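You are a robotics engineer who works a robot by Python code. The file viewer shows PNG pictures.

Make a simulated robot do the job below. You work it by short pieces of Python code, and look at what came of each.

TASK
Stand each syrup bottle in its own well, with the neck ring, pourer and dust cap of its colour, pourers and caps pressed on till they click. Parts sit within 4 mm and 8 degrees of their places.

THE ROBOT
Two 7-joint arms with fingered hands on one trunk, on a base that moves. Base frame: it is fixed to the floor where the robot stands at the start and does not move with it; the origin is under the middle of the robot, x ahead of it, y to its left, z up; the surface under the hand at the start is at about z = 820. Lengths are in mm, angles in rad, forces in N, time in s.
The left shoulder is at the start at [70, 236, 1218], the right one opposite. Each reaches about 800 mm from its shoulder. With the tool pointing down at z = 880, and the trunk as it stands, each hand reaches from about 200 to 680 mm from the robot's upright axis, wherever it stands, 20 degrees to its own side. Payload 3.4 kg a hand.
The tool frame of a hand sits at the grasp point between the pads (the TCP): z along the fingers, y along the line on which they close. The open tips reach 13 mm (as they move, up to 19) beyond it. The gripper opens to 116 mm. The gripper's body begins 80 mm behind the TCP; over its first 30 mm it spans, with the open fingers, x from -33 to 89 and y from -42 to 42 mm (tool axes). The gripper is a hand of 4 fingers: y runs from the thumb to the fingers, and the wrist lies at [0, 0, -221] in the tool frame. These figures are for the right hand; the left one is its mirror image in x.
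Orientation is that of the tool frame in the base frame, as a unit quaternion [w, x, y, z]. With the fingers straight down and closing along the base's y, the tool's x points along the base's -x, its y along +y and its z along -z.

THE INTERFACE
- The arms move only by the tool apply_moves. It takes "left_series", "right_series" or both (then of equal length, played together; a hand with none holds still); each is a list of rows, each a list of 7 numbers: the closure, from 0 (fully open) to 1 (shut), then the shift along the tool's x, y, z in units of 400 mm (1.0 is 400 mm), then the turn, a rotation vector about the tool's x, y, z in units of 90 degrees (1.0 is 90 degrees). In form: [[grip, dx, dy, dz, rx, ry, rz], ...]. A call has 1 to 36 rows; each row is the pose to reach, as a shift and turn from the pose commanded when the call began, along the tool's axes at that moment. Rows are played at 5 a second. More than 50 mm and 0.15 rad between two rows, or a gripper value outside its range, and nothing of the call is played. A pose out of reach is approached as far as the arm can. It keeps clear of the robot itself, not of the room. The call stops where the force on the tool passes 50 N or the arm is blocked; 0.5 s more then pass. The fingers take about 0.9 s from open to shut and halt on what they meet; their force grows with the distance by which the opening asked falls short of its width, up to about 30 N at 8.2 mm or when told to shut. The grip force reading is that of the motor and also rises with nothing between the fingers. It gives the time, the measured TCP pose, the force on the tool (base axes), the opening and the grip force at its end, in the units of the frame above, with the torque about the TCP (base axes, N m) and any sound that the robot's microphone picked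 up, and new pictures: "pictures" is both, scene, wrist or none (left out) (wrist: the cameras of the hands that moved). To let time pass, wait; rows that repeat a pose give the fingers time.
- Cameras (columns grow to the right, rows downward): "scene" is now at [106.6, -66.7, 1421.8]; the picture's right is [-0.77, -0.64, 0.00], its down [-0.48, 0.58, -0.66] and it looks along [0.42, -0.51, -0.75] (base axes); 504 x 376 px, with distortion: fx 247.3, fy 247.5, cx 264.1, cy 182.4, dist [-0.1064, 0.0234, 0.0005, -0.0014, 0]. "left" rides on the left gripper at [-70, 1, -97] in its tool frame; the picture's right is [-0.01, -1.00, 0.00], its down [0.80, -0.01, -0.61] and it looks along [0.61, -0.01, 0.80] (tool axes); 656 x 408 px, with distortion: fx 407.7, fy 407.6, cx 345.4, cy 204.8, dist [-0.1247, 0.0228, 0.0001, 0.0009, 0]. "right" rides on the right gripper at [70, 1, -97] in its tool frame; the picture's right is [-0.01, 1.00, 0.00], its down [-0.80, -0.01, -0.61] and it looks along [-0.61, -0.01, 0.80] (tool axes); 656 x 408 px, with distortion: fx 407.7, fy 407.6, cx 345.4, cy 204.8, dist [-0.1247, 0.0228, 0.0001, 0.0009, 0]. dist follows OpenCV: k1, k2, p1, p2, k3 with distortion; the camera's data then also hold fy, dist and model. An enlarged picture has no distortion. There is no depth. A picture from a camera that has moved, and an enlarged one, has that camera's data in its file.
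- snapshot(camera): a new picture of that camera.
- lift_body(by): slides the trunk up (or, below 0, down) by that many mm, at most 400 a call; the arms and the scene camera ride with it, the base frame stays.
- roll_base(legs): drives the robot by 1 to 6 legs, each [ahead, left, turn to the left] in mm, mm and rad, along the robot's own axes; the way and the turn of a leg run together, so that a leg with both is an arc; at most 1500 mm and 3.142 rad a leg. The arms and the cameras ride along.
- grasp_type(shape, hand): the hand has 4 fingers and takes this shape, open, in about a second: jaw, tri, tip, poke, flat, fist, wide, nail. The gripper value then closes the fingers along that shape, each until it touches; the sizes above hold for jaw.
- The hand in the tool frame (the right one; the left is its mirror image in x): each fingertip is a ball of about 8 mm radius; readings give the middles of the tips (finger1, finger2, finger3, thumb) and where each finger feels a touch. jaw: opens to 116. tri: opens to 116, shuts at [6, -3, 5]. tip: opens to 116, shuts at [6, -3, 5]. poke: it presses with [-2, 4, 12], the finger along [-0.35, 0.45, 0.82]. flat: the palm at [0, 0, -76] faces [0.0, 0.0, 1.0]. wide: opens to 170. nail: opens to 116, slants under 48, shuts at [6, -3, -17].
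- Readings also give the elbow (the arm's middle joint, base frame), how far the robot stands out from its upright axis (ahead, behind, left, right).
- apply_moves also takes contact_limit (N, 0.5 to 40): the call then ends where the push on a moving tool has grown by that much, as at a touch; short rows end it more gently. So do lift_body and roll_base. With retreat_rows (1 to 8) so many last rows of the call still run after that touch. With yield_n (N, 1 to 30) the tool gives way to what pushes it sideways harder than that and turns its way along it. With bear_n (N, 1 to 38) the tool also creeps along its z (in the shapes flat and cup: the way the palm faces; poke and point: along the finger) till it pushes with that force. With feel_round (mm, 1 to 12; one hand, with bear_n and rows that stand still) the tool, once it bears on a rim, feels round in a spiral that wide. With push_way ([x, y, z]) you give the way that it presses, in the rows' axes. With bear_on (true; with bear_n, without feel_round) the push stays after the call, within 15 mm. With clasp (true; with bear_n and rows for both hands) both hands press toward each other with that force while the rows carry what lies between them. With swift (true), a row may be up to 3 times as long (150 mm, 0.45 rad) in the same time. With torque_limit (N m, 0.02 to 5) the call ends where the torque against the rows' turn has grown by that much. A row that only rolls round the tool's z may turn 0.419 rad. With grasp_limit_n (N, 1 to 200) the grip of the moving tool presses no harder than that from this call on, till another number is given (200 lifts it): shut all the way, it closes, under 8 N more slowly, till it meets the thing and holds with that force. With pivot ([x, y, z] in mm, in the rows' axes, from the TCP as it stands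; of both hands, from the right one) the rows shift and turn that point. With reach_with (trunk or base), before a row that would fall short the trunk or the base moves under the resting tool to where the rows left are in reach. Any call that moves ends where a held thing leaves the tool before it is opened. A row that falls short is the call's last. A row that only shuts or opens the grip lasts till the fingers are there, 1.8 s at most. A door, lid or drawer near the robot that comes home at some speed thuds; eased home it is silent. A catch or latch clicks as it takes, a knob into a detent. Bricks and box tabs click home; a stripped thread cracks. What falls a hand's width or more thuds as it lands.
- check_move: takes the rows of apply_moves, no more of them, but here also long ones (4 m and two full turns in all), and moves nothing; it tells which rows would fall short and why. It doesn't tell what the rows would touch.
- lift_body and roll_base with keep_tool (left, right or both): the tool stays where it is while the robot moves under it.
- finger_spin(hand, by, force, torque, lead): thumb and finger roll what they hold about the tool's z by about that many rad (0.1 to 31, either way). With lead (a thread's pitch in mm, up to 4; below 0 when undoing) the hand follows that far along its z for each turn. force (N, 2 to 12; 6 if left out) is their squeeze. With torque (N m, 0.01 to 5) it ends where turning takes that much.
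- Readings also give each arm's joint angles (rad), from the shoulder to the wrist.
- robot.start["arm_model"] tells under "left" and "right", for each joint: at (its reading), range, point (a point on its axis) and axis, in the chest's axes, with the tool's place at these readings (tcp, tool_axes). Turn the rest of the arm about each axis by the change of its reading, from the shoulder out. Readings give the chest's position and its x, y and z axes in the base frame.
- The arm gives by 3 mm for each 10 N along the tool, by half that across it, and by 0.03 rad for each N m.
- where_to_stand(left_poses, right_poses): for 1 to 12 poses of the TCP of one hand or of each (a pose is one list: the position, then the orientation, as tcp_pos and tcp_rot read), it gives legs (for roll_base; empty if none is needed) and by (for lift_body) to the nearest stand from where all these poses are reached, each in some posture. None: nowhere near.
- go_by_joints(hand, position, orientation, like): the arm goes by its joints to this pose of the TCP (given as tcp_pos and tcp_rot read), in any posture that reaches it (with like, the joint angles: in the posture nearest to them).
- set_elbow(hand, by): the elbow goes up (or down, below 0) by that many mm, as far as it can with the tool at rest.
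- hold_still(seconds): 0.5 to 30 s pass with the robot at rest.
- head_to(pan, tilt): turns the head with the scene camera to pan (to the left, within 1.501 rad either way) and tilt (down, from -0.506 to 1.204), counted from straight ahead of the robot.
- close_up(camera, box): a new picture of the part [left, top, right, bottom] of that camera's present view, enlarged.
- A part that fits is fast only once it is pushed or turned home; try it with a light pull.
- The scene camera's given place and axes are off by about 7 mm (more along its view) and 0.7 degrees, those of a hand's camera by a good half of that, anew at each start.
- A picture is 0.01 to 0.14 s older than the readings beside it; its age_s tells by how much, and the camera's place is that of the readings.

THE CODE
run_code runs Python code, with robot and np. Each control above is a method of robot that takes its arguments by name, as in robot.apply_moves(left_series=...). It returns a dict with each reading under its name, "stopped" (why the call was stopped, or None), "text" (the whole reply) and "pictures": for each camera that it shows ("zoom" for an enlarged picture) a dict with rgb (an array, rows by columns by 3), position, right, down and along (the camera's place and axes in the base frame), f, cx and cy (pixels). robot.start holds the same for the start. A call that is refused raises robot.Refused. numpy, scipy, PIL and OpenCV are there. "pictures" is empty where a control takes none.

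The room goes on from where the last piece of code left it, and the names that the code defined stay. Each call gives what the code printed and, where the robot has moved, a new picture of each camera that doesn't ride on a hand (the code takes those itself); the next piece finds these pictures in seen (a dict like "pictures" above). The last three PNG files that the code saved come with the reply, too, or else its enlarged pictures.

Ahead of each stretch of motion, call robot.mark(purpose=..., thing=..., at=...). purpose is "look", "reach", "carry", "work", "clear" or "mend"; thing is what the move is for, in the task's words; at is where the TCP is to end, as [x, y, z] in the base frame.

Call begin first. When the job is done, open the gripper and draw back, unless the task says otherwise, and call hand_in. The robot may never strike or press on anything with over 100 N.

Request:
begin()

```text
The code runs in /workdir/runs/start0.
t: 0.0
left_tcp_pos: [410.2, -29.5, 1112.4]
left_tcp_rot: [0.0, 0.001, 1.0, 0.002]
left_force: [-0.2, -0.1, 0.1]
left_ft_torque: [-0.02, -0.03, 0.02]
left_finger_gap: 115.9
left_finger_force: 0.0
left_shape: jaw
left_fingertips: [[-18.9, 66.4, 4.9], [19.2, 66.0, 5.1], [19.4, -65.3, 4.9], [-19.1, -66.7, 5.0]]
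left_joint angles: [1.751, 0.199, -1.407, 1.597, -1.386, 1.763, -0.141]
left_elbow: [335.2, 262.9, 1273.1]
right_tcp_pos: [320.8, -350.6, 1127.9]
right_tcp_rot: [0.0, 0.0, 1.0, 0.001]
right_force: [0.1, -0.1, -1.0]
right_ft_torque: [-0.01, 0.0, 0.01]
right_finger_gap: 116.0
right_finger_force: 0.0
right_shape: jaw
right_fingertips: [[19.0, 66.0, 5.0], [-19.0, 65.4, 5.2], [-19.4, -65.8, 5.3], [19.8, -65.9, 5.1]]
right_joint angles: [0.513, 1.848, -0.133, 2.246, -1.133, 1.714, 2.189]
right_elbow: [60.4, -501.4, 1291.5]
trunk travel left (down, up): [-725.0, 215.0]
robot x, y, heading: [-0.7, -3.6, 0.001]
stands out: [506.0, 263.0, 320.0, 575.0]
chest position: [3.2, -2.4, 1219.1]
chest axes: [[1.0, 0.0, -0.0021], [0.0, 1.0, 0.0015], [0.0021, -0.0015, 1.0]]
head pan, tilt: [-0.878, 0.843]
at 0 s; pictures: scene
```

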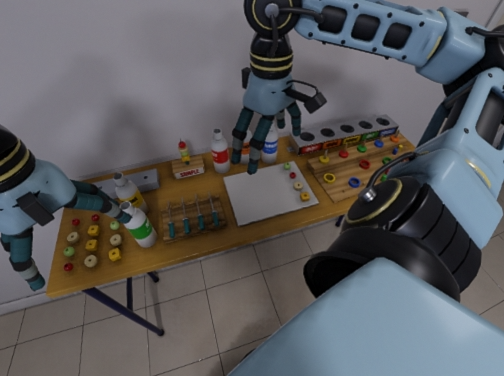

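```python
import numpy as np, cv2
from PIL import Image
print(robot.start.keys())
print(robot.start['text'] if 'text' in robot.start else '')
p=robot.start['pictures']['scene']
print({k:(v if k!='rgb' else v.shape) for k,v in p.items()})
def save(p,name,scale=1):
    im=Image.fromarray(np.asarray(p['rgb']).astype(np.uint8))
    if scale!=1: im=im.resize((int(im.width*scale),int(im.height*scale)),Image.LANCZOS)
    im.save(name)
z1=robot.close_up(camera='scene',box=[40,130,240,300]); 
z2=robot.close_up(camera='scene',box=[160,100,320,230])
z3=robot.close_up(camera='scene',box=[280,100,420,210])
print({k:(v if k!='rgb' else v.shape) for k,v in z1['pictures']['zoom'].items()})
print(robot.start['arm_model'])
```

```text
dict_keys(['stopped', 'text', 't', 'left_tcp_pos', 'left_tcp_rot', 'left_force', 'left_ft_torque', 'left_finger_gap', 'left_finger_force', 'left_shape', 'left_fingertips', 'left_joint angles', 'left_elbow', 'right_tcp_pos', 'right_tcp_rot', 'right_force', 'right_ft_torque', 'right_finger_gap', 'right_finger_force', 'right_shape', 'right_fingertips', 'right_joint angles', 'right_elbow', 'trunk travel left (down, up)', 'robot x, y, heading', 'stands out', 'chest position', 'chest axes', 'head pan, tilt', 'pictures', 'arm_model'])
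t: 0.0
left_tcp_pos: [410.2, -29.5, 1112.4]
left_tcp_rot: [0.0, 0.001, 1.0, 0.002]
left_force: [-0.2, -0.1, 0.1]
left_ft_torque: [-0.02, -0.03, 0.02]
left_finger_gap: 115.9
left_finger_force: 0.0
left_shape: jaw
left_fingertips: [[-18.9, 66.4, 4.9], [19.2, 66.0, 5.1], [19.4, -65.3, 4.9], [-19.1, -66.7, 5.0]]
left_joint angles: [1.751, 0.199, -1.407, 1.597, -1.386, 1.763, -0.141]
left_elbow: [335.2, 262.9, 1273.1]
right_tcp_pos: [320.8, -350.6, 1127.9]
right_tcp_rot: [0.0, 0.0, 1.0, 0.001]
right_force: [0.1, -0.1, -1.0]
right_ft_torque: [-0.01, 0.0, 0.01]
right_finger_gap: 116.0
right_finger_force: 0.0
right_shape: jaw
right_fingertips: [[19.0, 66.0, 5.0], [-19.0, 65.4, 5.2], [-19.4, -65.8, 5.3], [19.8, -65.9, 5.1]]
right_joint angles: [0.513, 1.848, -0.133, 2.246, -1.133, 1.714, 2.189]
right_elbow: [60.4, -501.4, 1291.5]
trunk travel left (down, up): [-725.0, 215.0]
robot x, y, heading: [-0.7, -3.6, 0.001]
stands out: [506.0, 263.0, 320.0, 575.0]
chest position: [3.2, -2.4, 1219.1]
chest axes: [[1.0, 0.0, -0.0021], [0.0, 1.0, 0.0015], [0.0021, -0.0015, 1.0]]
head pan, tilt: [-0.878, 0.843]
{'position': array([ 106.6,  -66.7, 1421.8]), 'right': array([-7.699e-01, -6.382e-01,  7.000e-04]), 'down': array([-0.4782,  0.5761, -0.6629]), 'along': array([ 0.4227, -0.5107, -0.7487]), 'f': 247.3, 'cx': 264.1, 'cy': 182.4, 'fy': 247.5, 'dist': array([-0.1064,  0.0234,  0.0005, -0.0014,  0.    ]), 'model': 'radial', 'age_s': 0.106, 'rgb': (376, 504, 3)}
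{'position': array([ 106.6,  -66.7, 1421.8]), 'right': array([-7.699e-01, -6.382e-01,  7.000e-04]), 'down': array([-0.4782,  0.5761, -0.6629]), 'along': array([ 0.4227, -0.5107, -0.7487]), 'f': 498.6, 'cx': 525.2, 'cy': 115.1, 'age_s': 0.106, 'rgb': (376, 504, 3)}
{'left': {'at': [1.75091, 0.19967, -1.40639, 1.59767, -1.38666, 1.76261, -0.14067], 'range': [[-1.15192, 2.96706], [-0.40143, 2.56563], [-2.56563, 2.56563], [0.03491, 2.51327], [-2.86234, 2.86234], [-2.00713, 2.00713], [-3.00197, 3.00197]], 'point': [[67.4, 171.0, 0.0], [67.4, 237.9, -0.1], [146.5, 254.2, 14.4], [335.7, 264.5, 54.1], [376.7, 175.1, 78.0], [405.0, -25.5, 117.9], [405.2, -25.6, 62.9]], 'axis': [[0.0, -1.0, 0.0015], [-0.1812, 0.0014, 0.9834], [-0.9639, -0.1986, -0.1773], [0.2107, -0.1619, -0.9641], [-0.1369, 0.9716, -0.193], [0.9901, 0.1401, 0.0029], [-0.0032, 0.002, 1.0]], 'slides': [False, False, False, False, False, False, False], 'tcp': [405.7, -25.9, -103.5], 'tool_axes': [[-1.0, 0.0001, -0.0032], [0.0001, 1.0, -0.002], [0.0032, -0.002, -1.0]]}, 'right': {'at': [0.51313, 1.84865, -0.13334, 2.24711, -1.13237, 1.71339, 2.18812], 'range': [[-1.15192, 2.96706], [-0.40143, 2.56563], [-2.56563, 2.56563], [0.03491, 2.51327], [-2.86234, 2.86234], [-2.00713, 2.00713], [-3.00197, 3.00197]], 'point': [[67.4, -167.4, 0.5], [67.4, -234.3, 0.6], [56.3, -313.2, 20.3], [57.0, -498.3, 77.0], [148.9, -464.7, 103.1], [315.3, -346.3, 132.8], [315.5, -346.4, 77.8]], 'axis': [[0.0, -1.0, 0.0015], [-0.8702, -0.0007, -0.4928], [-0.1351, -0.9613, 0.24], [-0.3539, 0.2731, 0.8945], [0.8063, 0.5737, 0.1439], [-0.5793, 0.8151, -0.0035], [0.0035, -0.0018, -1.0]], 'slides': [False, False, False, False, False, False, False], 'tcp': [316.1, -346.7, -88.6], 'tool_axes': [[-1.0, -0.0005, -0.0035], [-0.0005, 1.0, -0.0018], [0.0035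, -0.0018, -1.0]]}}
at 0 s; pictures: 002_zoom.png, 003_zoom.png, 004_zoom.png
```

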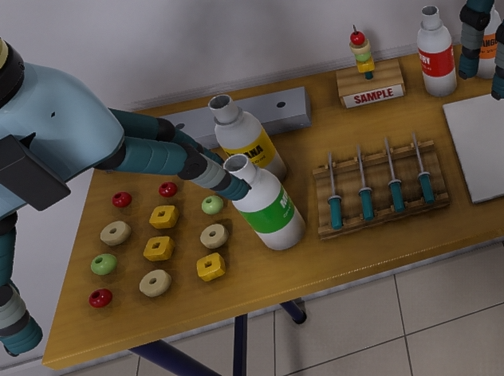

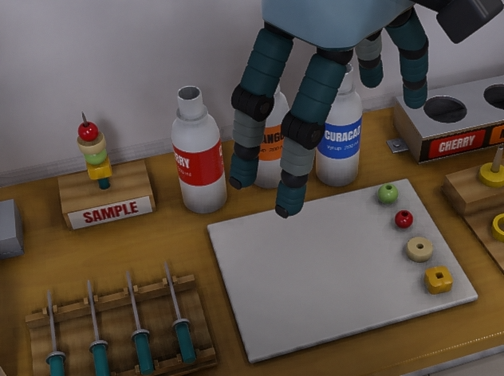

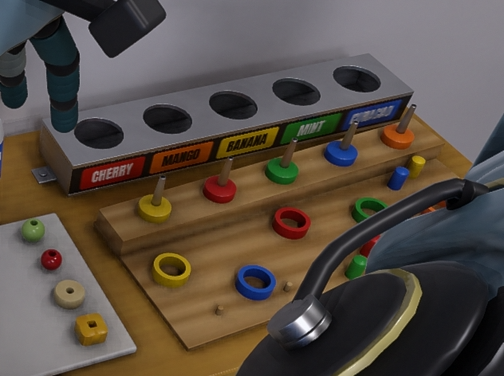

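```python
sl=robot.snapshot(camera='left')['pictures']['left']; sr=robot.snapshot(camera='right')['pictures']['right']
S0=robot.snapshot(camera='scene')['pictures']['scene']
save(sl,'l0.png',1.5); save(sr,'r0.png',1.5); save(S0,'s0.png',2.5)
def K(p): return np.array([[p['f'],0,p['cx']],[0,p.get('fy',p['f']),p['cy']],[0,0,1.]])
def RR(p): return np.array([p['right'],p['down'],p['along']],float).T
def ray(p,u,v):
    d=p.get('dist',None)
    if d is None: x=np.array([(u-p['cx'])/p['f'],(v-p['cy'])/p.get('fy',p['f']),1])
    else:
        q=cv2.undistortPointsIter(np.array([[[u,v]]],float),K(p),np.array(d,float),None,None,(3,100,1e-9))[0,0]; x=np.array([q[0],q[1],1])
    r=RR(p)@x
    return np.array(p['position'],float), r/np.linalg.norm(r)
def onz(p,u,v,z):
    o,r=ray(p,u,v); return o+r*(z-o[2])/r[2]
def proj(p,X):
    X=np.atleast_2d(np.array(X,float)); c=(X-np.array(p['position']))@RR(p)
    d=p.get('dist',None); d=np.zeros(5) if d is None else np.array(d,float)
    return cv2.projectPoints(c.reshape(-1,1,3),np.zeros(3),np.zeros(3),K(p),d)[0].reshape(-1,2)
def tri(obs):
    A=np.zeros((3,3));b=np.zeros(3);rs=[]
    for p,u,v in obs:
        o,r=ray(p,u,v);M=np.eye(3)-np.outer(r,r);A+=M;b+=M@o;rs.append((o,M))
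    X=np.linalg.solve(A,b)
    return X,[round(float(np.linalg.norm(M@(X-o))),1) for o,M in rs]
np.set_printoptions(precision=1,suppress=True,linewidth=150)
for n,(u,v) in dict(fl=(49,294),bl=(68,182),mat=(238,226),mat2=(319,203),mint=(146,240),banana=(136,207),cherry=(222,168),cur=(269,158),rackl=(298,151),rackr=(395,132),board=(333,202)).items():
    print(n,onz(S0,u,v,820))
```

```text
fl [620.6 146.6 820. ]
bl [970.3 -45.2 820. ]
mat [ 398.2 -303.8  820. ]
mat2 [ 264.2 -519.6  820. ]
mint [ 561.6 -106.2  820. ]
banana [ 684.1 -149.4  820. ]
cherry [ 599.9 -435.7  820. ]
cur [ 507.  -577.8  820. ]
rackl [ 448.8 -675.6  820. ]
rackr [  206.3 -1039.5   820. ]
board [ 232.6 -550.5  820. ]
at 0 s; pictures: l0.png, r0.png, s0.png
```

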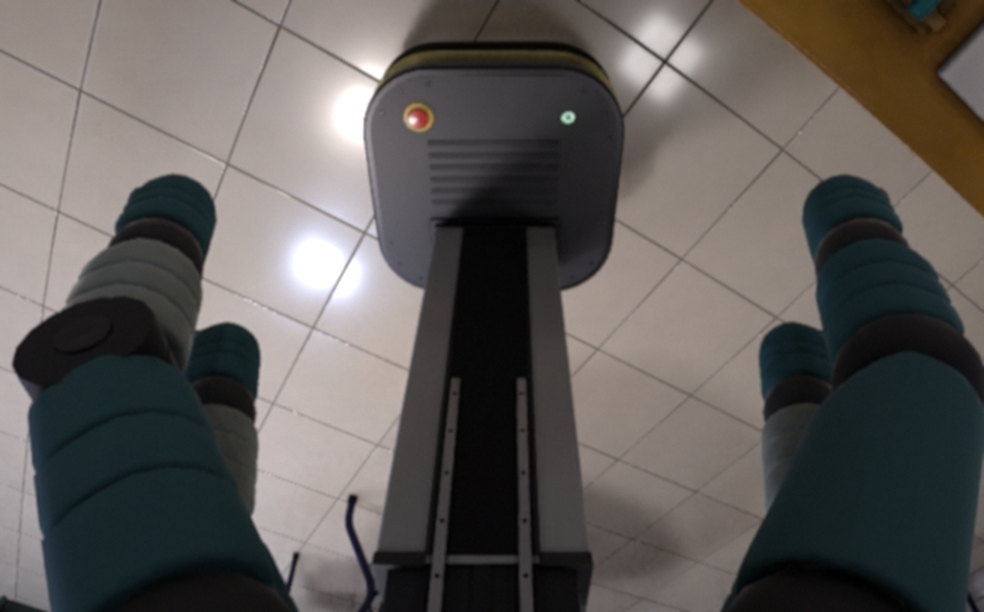

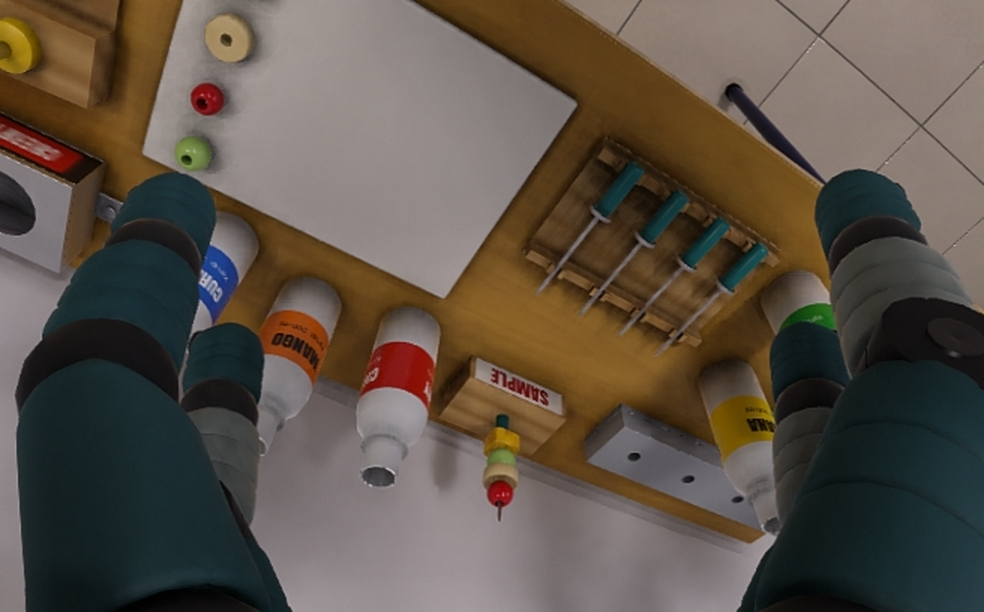

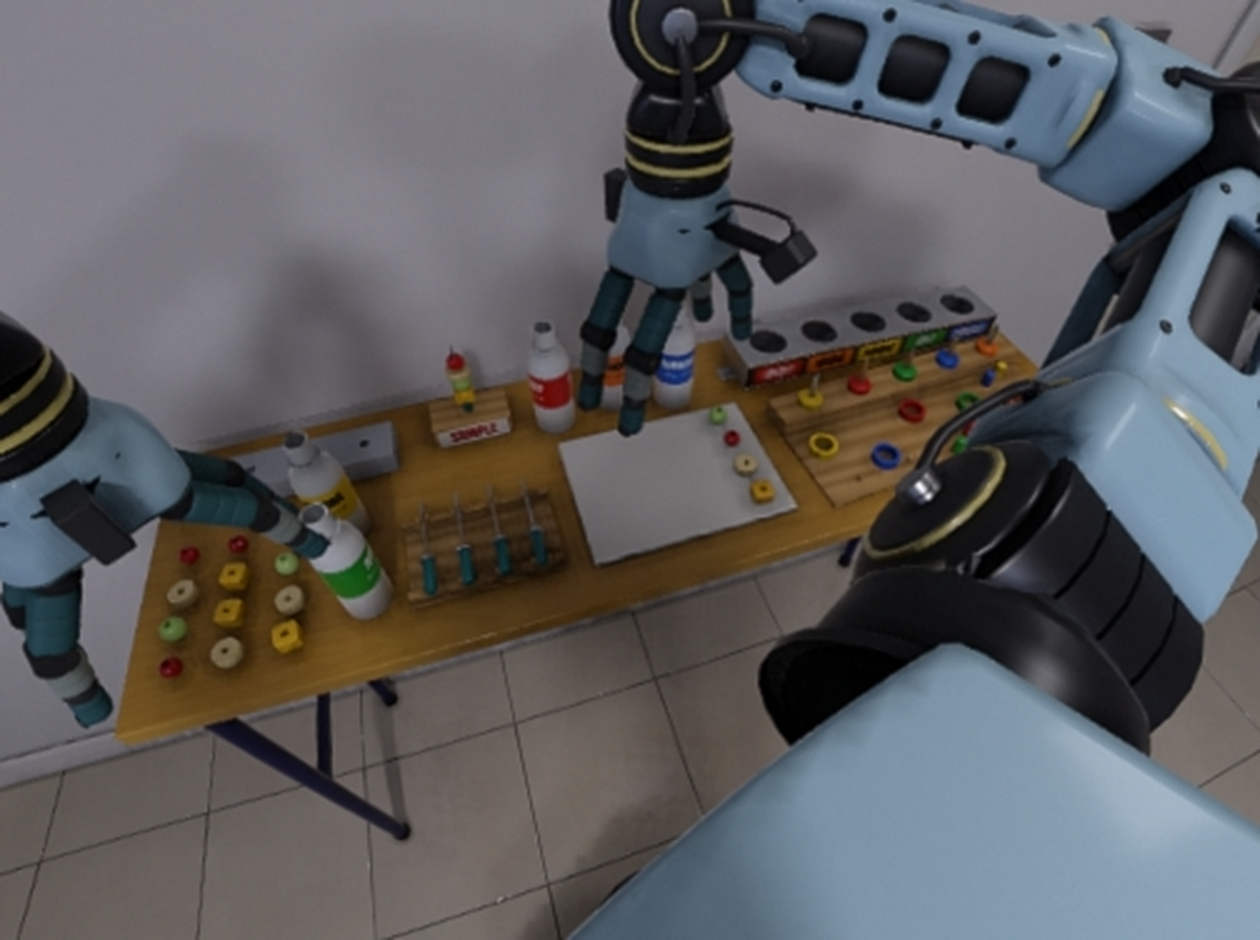

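```python
s=lambda u,v:(S0,(u+.5)/2.5-.5,(v+.5)/2.5-.5)
r=lambda u,v:(sr,(u+.5)/1.5-.5,(v+.5)/1.5-.5)
for n,o in dict(mat_fl=[s(597,564),r(577,101)],mat_bl=[s(559,443),r(444,296)],mat_br=[s(736,403),r(143,152)],cherrytop=[s(544,327),r(379,475)],redbead=[s(731,438),r(207,98)],bantop=[s(296,439),r(771,524)],yelpour=[s(811,397),r(14,47)]).items():
    print(n,*tri(o))
for n,(u,v) in dict(fl=(117,738),f2=(620,602),f3=(860,532),bl=(172,470),b2=(410,408),b3=(700,342),r1=(1003,335),r2=(1040,373)).items():
    print(n,onz(*s(u,v),820))
print(onz(*r(560,0),820),onz(*r(820,182),820))
print(onz(*s(403,832),0),onz(*s(390,698),0),onz(*s(846,560),0), onz(*r(733,92),0))
```

```text
mat_fl [ 395.2 -310.1  813.1] [6.5, 6.5]
mat_bl [ 569.9 -417.3  802.4] [7.8, 7.8]
mat_br [ 416.5 -615.6  831.7] [7.5, 7.5]
cherrytop [ 618.2 -457.1  951.7] [4.5, 4.5]
redbead [ 378.8 -551.1  839.4] [8.6, 8.6]
bantop [ 678.5 -153.1  957.6] [3.7, 3.7]
yelpour [ 319.6 -625.8  897.9] [4.8, 4.8]
fl [623.2 151.9 820. ]
f2 [ 346.6 -287.5  820. ]
f3 [ 188.1 -536.5  820. ]
bl [941.3 -35.8 820. ]
b2 [ 780.2 -320.6  820. ]
b3 [ 552.3 -700.6  820. ]
r1 [  182.6 -1045.4   820. ]
r2 [ 103.4 -988.1  820. ]
[ 321.9 -326.   820. ] [ 444.4 -128.9  820. ]
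[658.  102.1   0. ] [916.1 -51.1   0. ] [  285.5 -1069.5     0. ] [637.2  82.1  -0. ]
at 0 s; pictures: none, as the robot has not moved
```

```python
P={}
def zoom(cam,box,name=None,scale=2):
    p=robot.close_up(camera=cam,box=[float(b) for b in box])['pictures']['zoom']
    if name: P[name]=p; save(p,name+'.png',scale)
    return p
zoom('scene',[92,165,212,255],'a1'); zoom('scene',[310,135,400,202],'a2'); zoom('right',[110,130,430,330],'a3',1.6)
```

```text
at 0 s; pictures: a1.png, a2.png, a3.png
```

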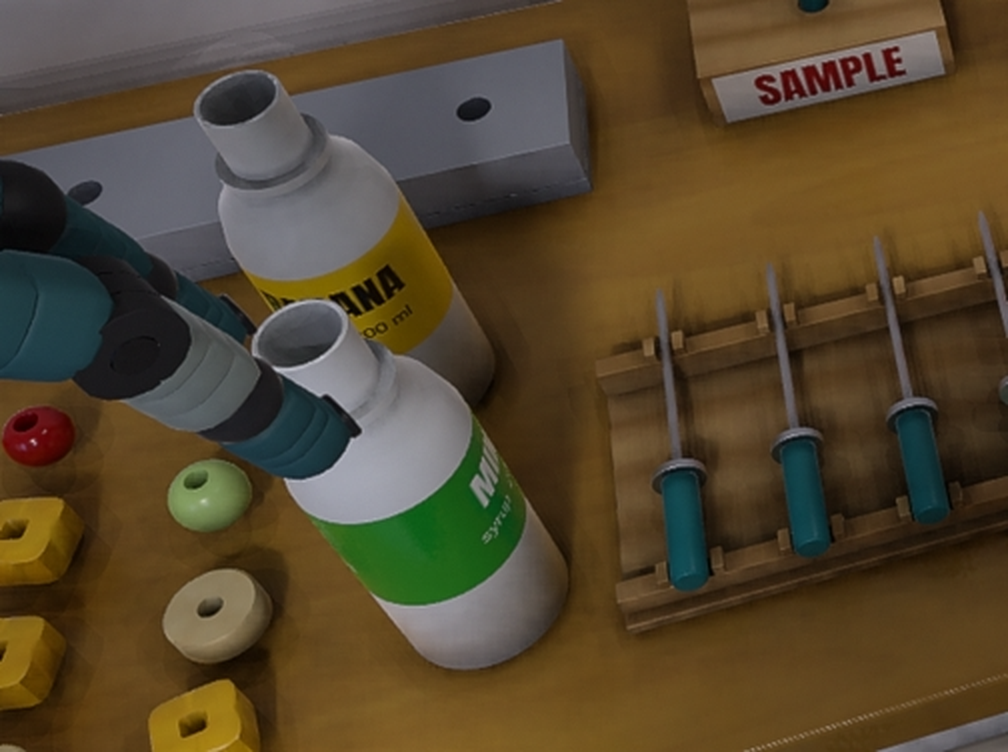

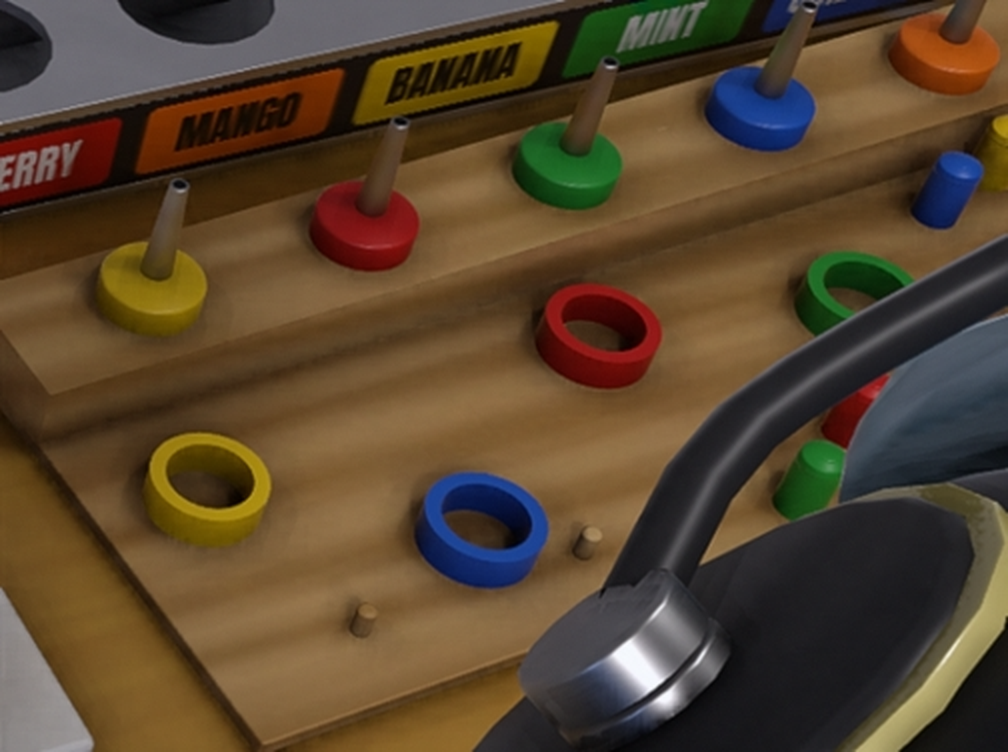

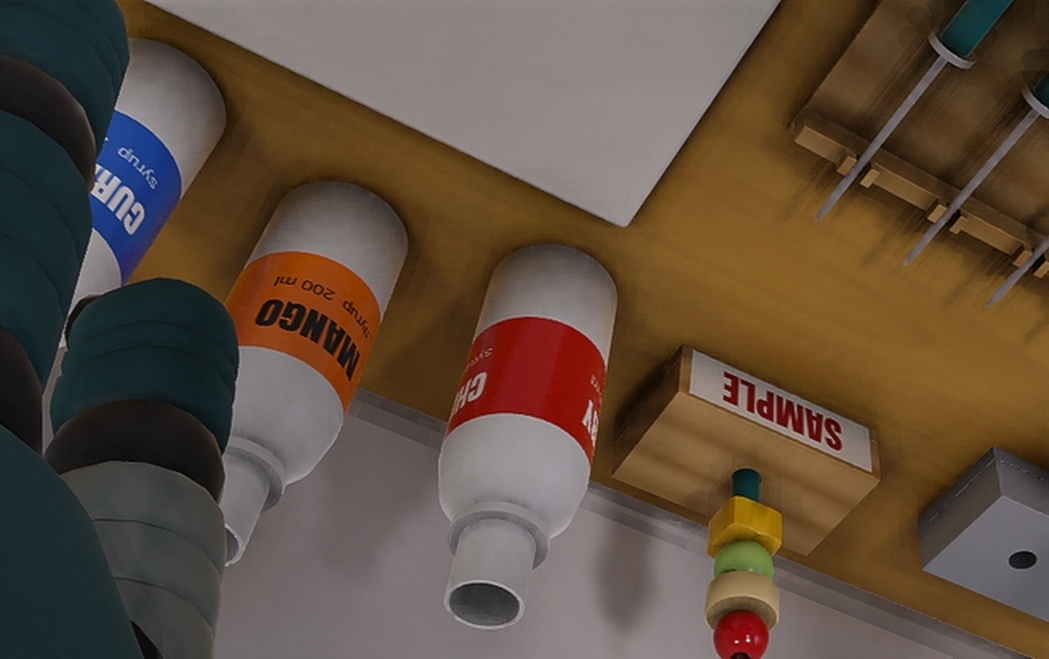

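```python
l=lambda u,v:(sl,(u+.5)/1.5-.5,(v+.5)/1.5-.5)
for z in (50,200,300): print(z,onz(*l(490,43),z),onz(*l(366,140),z),onz(*l(623,140),z),onz(*l(492,226),z))
from scipy.spatial.transform import Rotation as Rot
TH=-0.559
U=np.array([np.cos(TH),np.sin(TH),0]);V=np.array([-np.sin(TH),np.cos(TH),0]);Z=np.array([0,0,1.])
def W(u,v,z): return u*U+v*V+z*Z
def T(p): p=np.array(p,float); return np.array([p@U,p@V,p[2]])
def q2R(q): return Rot.from_quat([q[1],q[2],q[3],q[0]]).as_matrix()
def R2q(R): x,y,z,w=Rot.from_matrix(R).as_quat(); return [float(w),float(x),float(y),float(z)]
RD=np.diag([-1.,1,-1])
def Rdown(yaw): return Rot.from_euler('z',TH+yaw).as_matrix()@RD
def pose(u,v,z,yaw): return [float(a) for a in W(u,v,z)]+R2q(Rdown(yaw))
for u in (700,780,850,900,950):
    r_=robot.where_to_stand(left_poses=[pose(u,-300,930,0)],right_poses=[pose(u,-700,930,0)])
    print(u,r_['text'])
for n,(u,v) in dict(w1=(768,342),w2=(819,331),w3=(867,321),w4=(913,312),w5=(956,303)).items(): print(n,T(onz(*s(u,v),870)))
A1=P['a1']
h=lambda p,u,v,sc=2:(p,(u+.5)/sc-.5,(v+.5)/sc-.5)
print('mint',T(onz(*h(A1,303,333),958)),'banana',T(onz(*h(A1,238,98),958)))
```

```text
50 [203.2  23.5  50. ] [ 14.8 275.2  50. ] [  18.3 -238.7   50. ] [-182.2   25.2   50. ]
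200 [239.2  16.7 200. ] [ 75.1 235.9 200. ] [  78.2 -211.5  200. ] [-96.4  18.2 200. ]
300 [263.1  12.2 300. ] [115.4 209.6 300. ] [ 118.1 -193.4  300. ] [-39.2  13.5 300. ]
700 legs: [[150.0, -450.0, 0.0]]
by: 0.0
780 legs: [[225.0, -450.0, 0.0], [0.0, 0.0, -0.262]]
by: 0.0
850 legs: [[225.0, -450.0, 0.0], [0.0, 0.0, -0.524]]
by: 0.0
900 legs: [[225.0, -525.0, 0.0], [0.0, 0.0, -0.524]]
by: 0.0
950 legs: [[150.0, -600.0, 0.0], [0.0, 0.0, -0.524]]
by: 0.0
w1 [ 750.5 -369.5  870. ]
w2 [ 751.5 -453.4  870. ]
w3 [ 752.1 -536.5  870. ]
w4 [ 751.6 -620.2  870. ]
w5 [ 752.7 -704.2  870. ]
mint [550.2 207.3 958. ] banana [659.3 232.5 958. ]
at 0 s; pictures: scene
```

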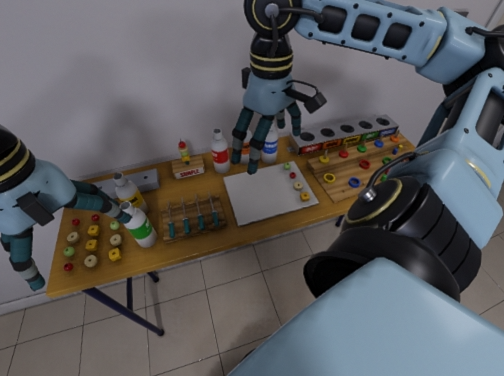

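```python
print('wall foot',T(onz(*s(0,790),0)),T(onz(*s(110,762),0)),T(onz(*s(700,590),0)))
ST={'r':robot.start}
LOG=[]
def upd(r_):
    ST['r']=r_; LOG.append(r_); return r_
def basepose():
    x,y,hd=ST['r']['robot x, y, heading']; return np.array([x,y,0.]),hd
def drive_to(u,v,hd=TH,**kw):
    p,h0=basepose(); d=W(u,v,0)-p; c,s_=np.cos(h0),np.sin(h0)
    dl=np.array([c*d[0]+s_*d[1],-s_*d[0]+c*d[1]]); th=hd-h0
    if abs(th)>1e-4:
        M=np.array([[np.sin(th),-(1-np.cos(th))],[1-np.cos(th),np.sin(th)]])/th; dl=np.linalg.solve(M,dl)
    r_=upd(robot.roll_base(legs=[[float(dl[0]),float(dl[1]),float(th)]],**kw))
    print('stopped',r_['stopped'],'base',T(basepose()[0]),round(basepose()[1],3)); return r_
robot.mark(purpose='reach',thing='banana and mint syrup bottles',at=[float(a) for a in W(659,232,910)])
r_=drive_to(170,130)
P['sA0']=r_['pictures']['scene']
r_=upd(robot.head_to(pan=0.0,tilt=0.85))
P['sA1']=r_['pictures']['scene']
print(r_['text'])
save(P['sA0'],'sA0.png',2); save(P['sA1'],'sA1.png',2)
```

```text
wall foot [ 837.6 1326.3    0. ] [ 831.9 1089.6    0. ] [ 851.4 -347.8    0. ]
stopped None base [165.3 132.4   0. ] -0.563
t: 4.0
left_tcp_pos: [544.9, -221.6, 1113.2]
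left_tcp_rot: [-0.001, 0.278, 0.96, 0.001]
left_force: [1.0, -0.1, -0.7]
left_ft_torque: [0.01, 0.02, 0.0]
left_finger_gap: 115.9
left_finger_force: 0.1
left_shape: jaw
left_fingertips: [[-18.9, 66.4, 4.9], [19.2, 66.0, 5.1], [19.4, -65.3, 4.9], [-19.1, -66.7, 5.0]]
left_joint angles: [1.751, 0.197, -1.407, 1.595, -1.386, 1.763, -0.14]
left_elbow: [636.3, 64.8, 1272.0]
right_tcp_pos: [296.3, -444.1, 1126.6]
right_tcp_rot: [0.0, 0.279, 0.96, 0.001]
right_force: [-0.2, 0.2, 1.0]
right_ft_torque: [0.01, 0.03, 0.0]
right_finger_gap: 116.0
right_finger_force: 0.1
right_shape: jaw
right_fingertips: [[19.0, 66.0, 5.0], [-19.0, 65.4, 5.2], [-19.4, -65.8, 5.3], [19.8, -65.9, 5.1]]
right_joint angles: [0.51, 1.847, -0.131, 2.244, -1.133, 1.714, 2.189]
right_elbow: [-5.6, -434.8, 1293.4]
trunk travel left (down, up): [-725.0, 215.0]
robot x, y, heading: [210.5, 24.6, -0.563]
stands out: [506.0, 263.0, 320.0, 575.0]
chest position: [214.1, 20.8, 1218.9]
chest axes: [[0.845, -0.5347, -0.0021], [0.5347, 0.845, 0.0014], [0.001, -0.0024, 1.0]]
head pan, tilt: [0.0, 0.852]
at 4 s; pictures: scene, sA0.png, sA1.png
```

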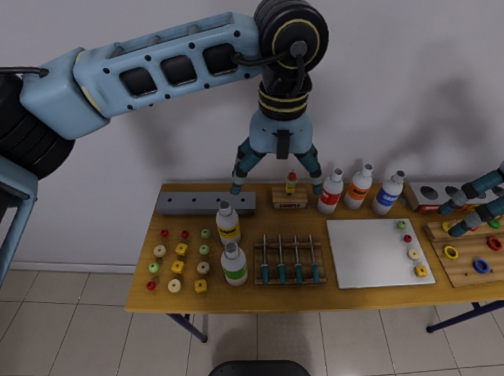

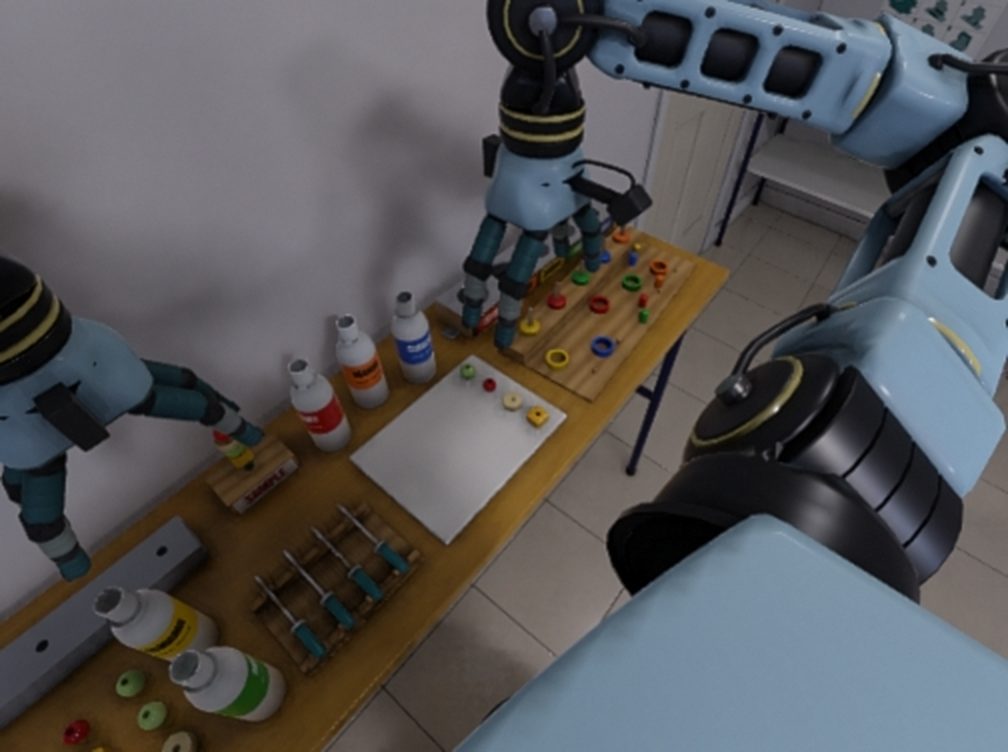

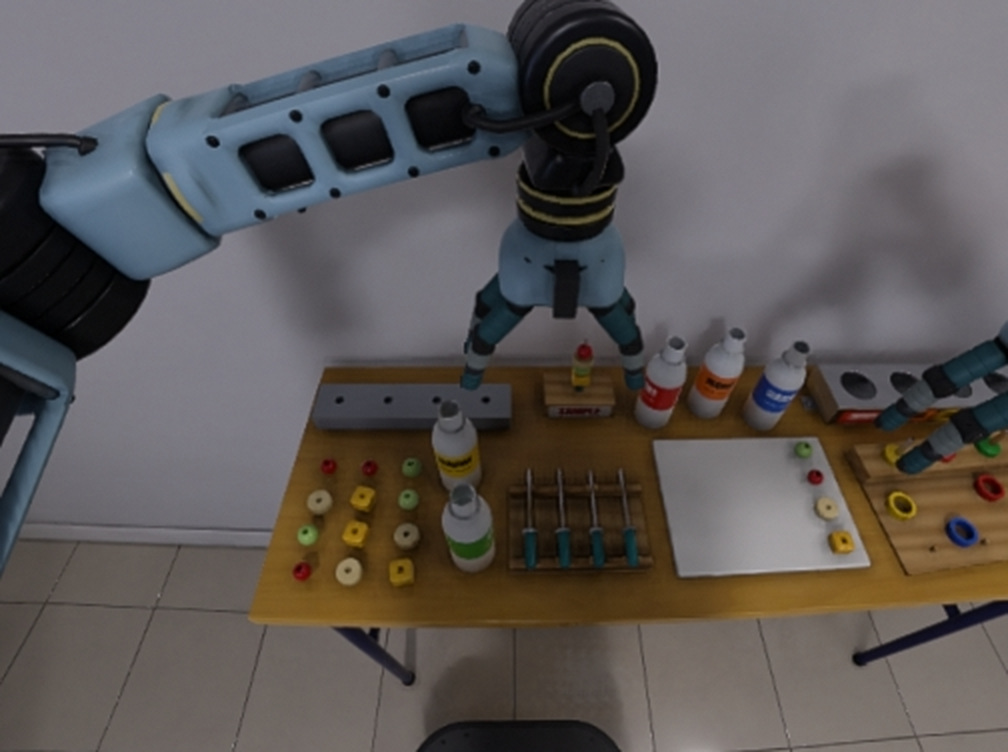

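```python
zoom('scene',[175,195,305,293],'b1'); zoom('scene',[305,150,425,240],'b2')
P['rA']=robot.snapshot(camera='right')['pictures']['right']; P['lA']=robot.snapshot(camera='left')['pictures']['left']
P['S0']=S0;P['r0']=sr;P['l0']=sl
im=np.vstack([P['lA']['rgb'],P['rA']['rgb']]); Image.fromarray(im).resize((984,1224),Image.LANCZOS).save('lr.png')
```

```text
at 4 s; pictures: b1.png, b2.png, lr.png
```

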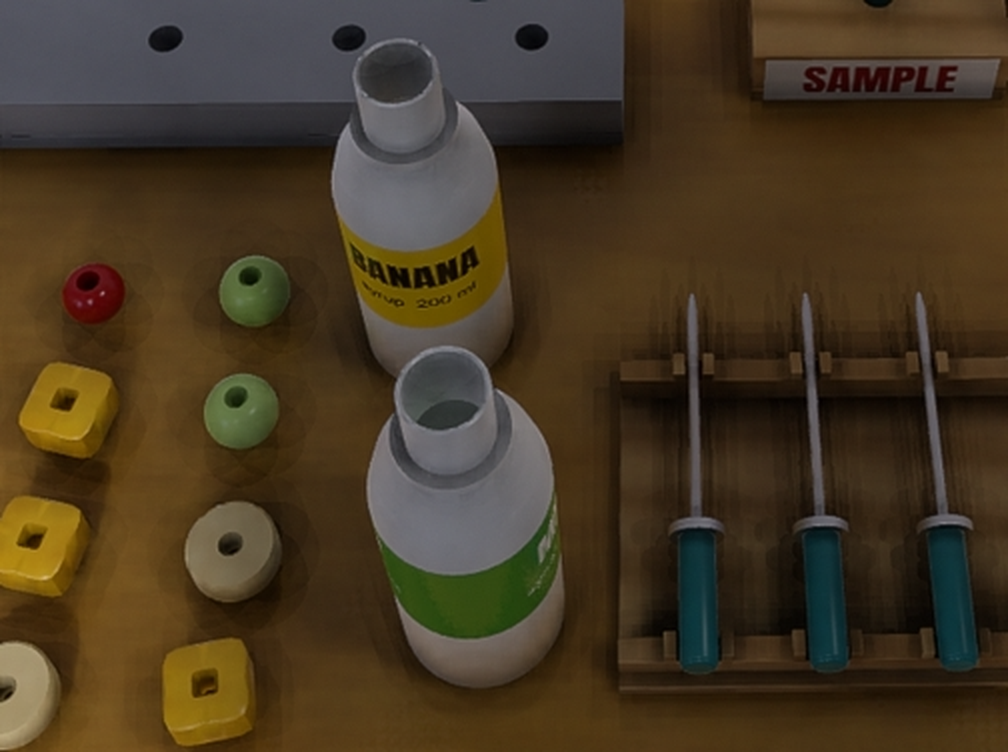

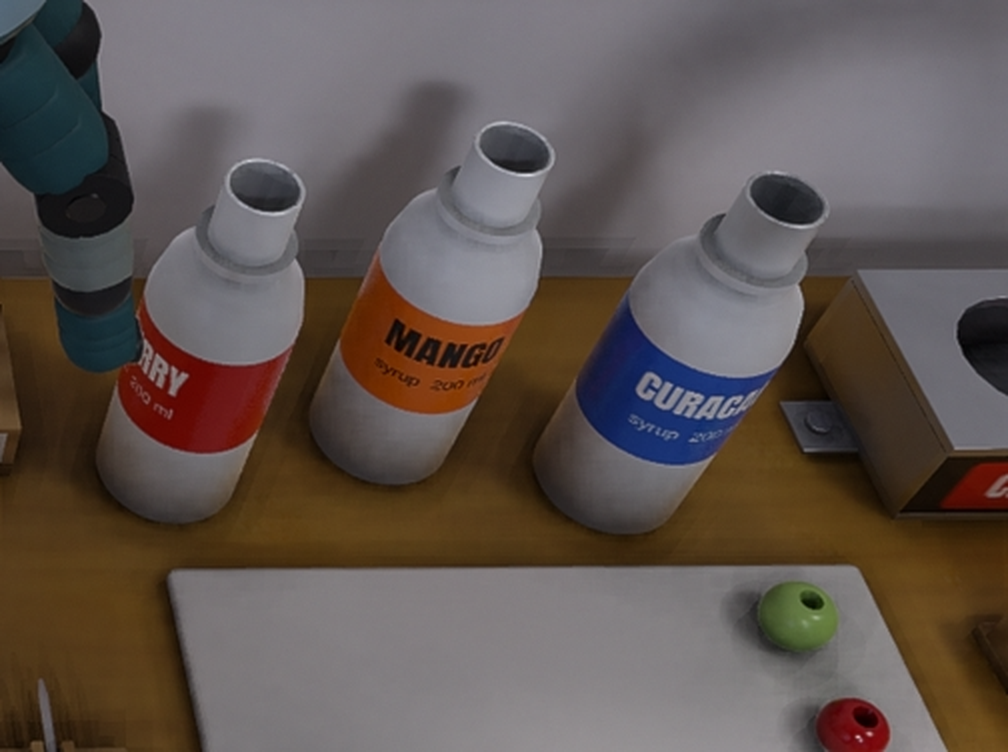

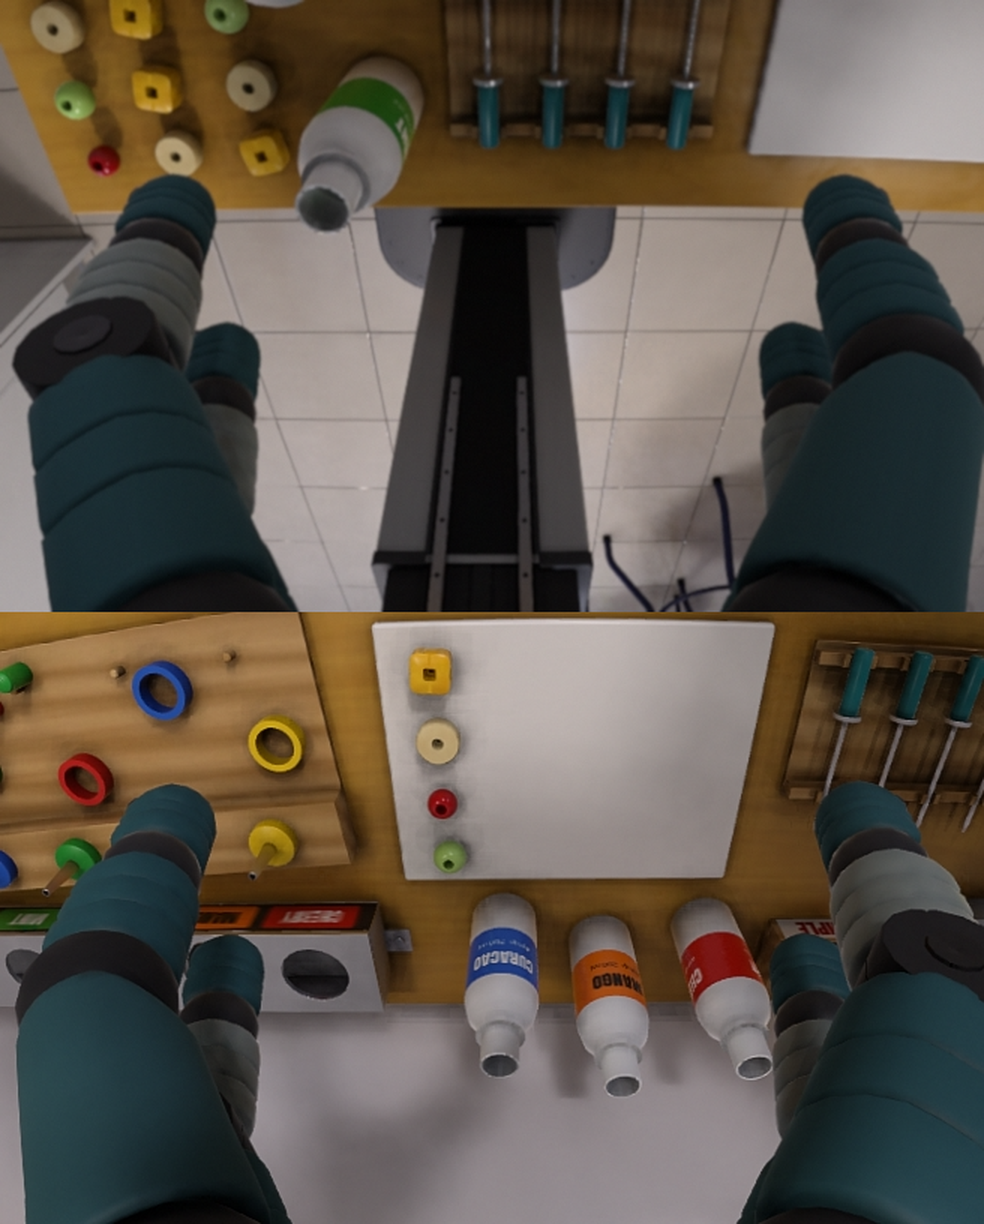

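```python
from scipy.optimize import least_squares
from scipy.sparse import lil_matrix
import time
CAM={}; STA={}
def reg(name,cam,sta): CAM[name]=cam; STA[name]=sta
for n in ['S0','a1','a2']: reg(n,'scene','s0')
for n in ['r0','a3']: reg(n,'right','r0')
reg('sA0','scene','sA0')
for n in ['sA1','b1','b2']: reg(n,'scene','sA1')
reg('rA','right','rA');reg('lA','left','lA')
for i,zz in enumerate([z1,z2,z3]): P['z%d'%i]=zz['pictures']['zoom']; reg('z%d'%i,'scene','s0')
def shot(cam,box,name,sta):
    if box is None: p=robot.snapshot(camera=cam)['pictures'][cam]
    else: p=robot.close_up(camera=cam,box=[float(b) for b in box])['pictures']['zoom']
    P[name]=p; reg(name,cam,sta); return p
for i,b in enumerate([[120,180,290,310],[250,175,420,305],[350,175,504,295]]): shot('scene',b,'sA1_%d'%i,'sA1')
for i,b in enumerate([[0,0,328,204],[328,0,656,204],[0,130,328,334],[280,150,608,354]]): shot('right',b,'rA_%d'%i,'rA')
for i,b in enumerate([[0,0,328,204],[270,0,598,204]]): shot('left',b,'lA_%d'%i,'lA')
OFF={c:np.zeros(6) for c in ('scene','left','right')}; SOFF={}
def corr(name,off=None,soff=None):
    p=dict(P[name]); o=(OFF[CAM[name]] if off is None else off)+(SOFF.get(STA[name],np.zeros(6)) if soff is None else soff)
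    R0=RR(p); u_,_,vt=np.linalg.svd(R0); R0=u_@vt
    R=R0@Rot.from_rotvec(o[3:]).as_matrix()
    p['position']=np.array(p['position'],float)+R0@o[:3]; p['right'],p['down'],p['along']=R.T
    return p
def projf(p,X):
    c=(np.asarray(X,float)-p['position'])@RR(p); zc=np.maximum(c[...,2],1e-3); x=c[...,0]/zc;y=c[...,1]/zc
    bad=c[...,2]<10
    if p.get('dist',None) is not None:
        k1,k2,p1,p2,_=p['dist']; r2=x*x+y*y; bad=bad|(r2>3); g=1+k1*r2+k2*r2*r2
        x,y=x*g+2*p1*x*y+p2*(r2+2*x*x), y*g+p1*(r2+2*y*y)+2*p2*x*y
    out=np.stack([x*p['f']+p['cx'],y*p.get('fy',p['f'])+p['cy']],-1); out[bad]=-1e4
    return out
def ortho(p,z,u0,u1,v0,v1,res):
    us=np.arange(u1,u0,-res); vs=np.arange(v1,v0,-res)
    X=us[:,None,None]*U+vs[None,:,None]*V+z*Z
    m=projf(p,X).astype(np.float32)
    im=cv2.remap(np.asarray(p['rgb'],np.uint8),m[...,0],m[...,1],cv2.INTER_CUBIC)
    H,Wd=p['rgb'].shape[:2]; mask=(m[...,0]>3)&(m[...,0]<Wd-4)&(m[...,1]>3)&(m[...,1]<H-4)
    return im,mask.astype(np.uint8),m
def ncoord(name,u,v):
    p=P[name]
    if p.get('dist',None) is None: return np.array([(u-p['cx'])/p['f'],(v-p['cy'])/p['f']])
    return cv2.undistortPointsIter(np.array([[[u,v]]],float),K(p),np.array(p['dist'],float),None,None,(3,100,1e-9))[0,0]
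FE={}
sift=cv2.SIFT_create(contrastThreshold=0.012,edgeThreshold=6)
def feats(name):
    if name in FE: return FE[name]
    p=corr(name); im,mask,m=ortho(p,830,430,900,-850,480,0.7)
    g=cv2.cvtColor(im,cv2.COLOR_RGB2GRAY); mask=cv2.erode(mask,np.ones((13,13),np.uint8))
    kp=sift.detect(g,mask); seen_=set(); k2=[]
    for k in kp:
        key=(round(k.pt[0]),round(k.pt[1]))
        if key in seen_ or k.size>22 or k.size<2.5: continue
        seen_.add(key); k.angle=0; k2.append(k)
    if not k2: FE[name]=(np.zeros((0,2)),np.zeros((0,128))); return FE[name]
    kp,de=sift.compute(g,k2)
    pts=np.array([k.pt for k in kp])-0.25
    X=(900-0.7*pts[:,1:2])*U+(480-0.7*pts[:,0:1])*V+830*Z
    FE[name]=(projf(p,X),de); return FE[name]
t0=time.time()
for n in CAM: print(n,len(feats(n)[0]),end='; ')
print(time.time()-t0)
```

```text
S0 651; a1 357; a2 343; r0 1021; a3 233; sA0 679; sA1 533; b1 236; b2 175; rA 784; lA 224; z0 1023; z1 940; z2 1176; sA1_0 364; sA1_1 543; sA1_2 420; rA_0 142; rA_1 113; rA_2 111; rA_3 148; lA_0 157; lA_1 139; 20.933416604995728
at 4 s; pictures: 030_zoom.png, 031_zoom.png, 032_zoom.png
```

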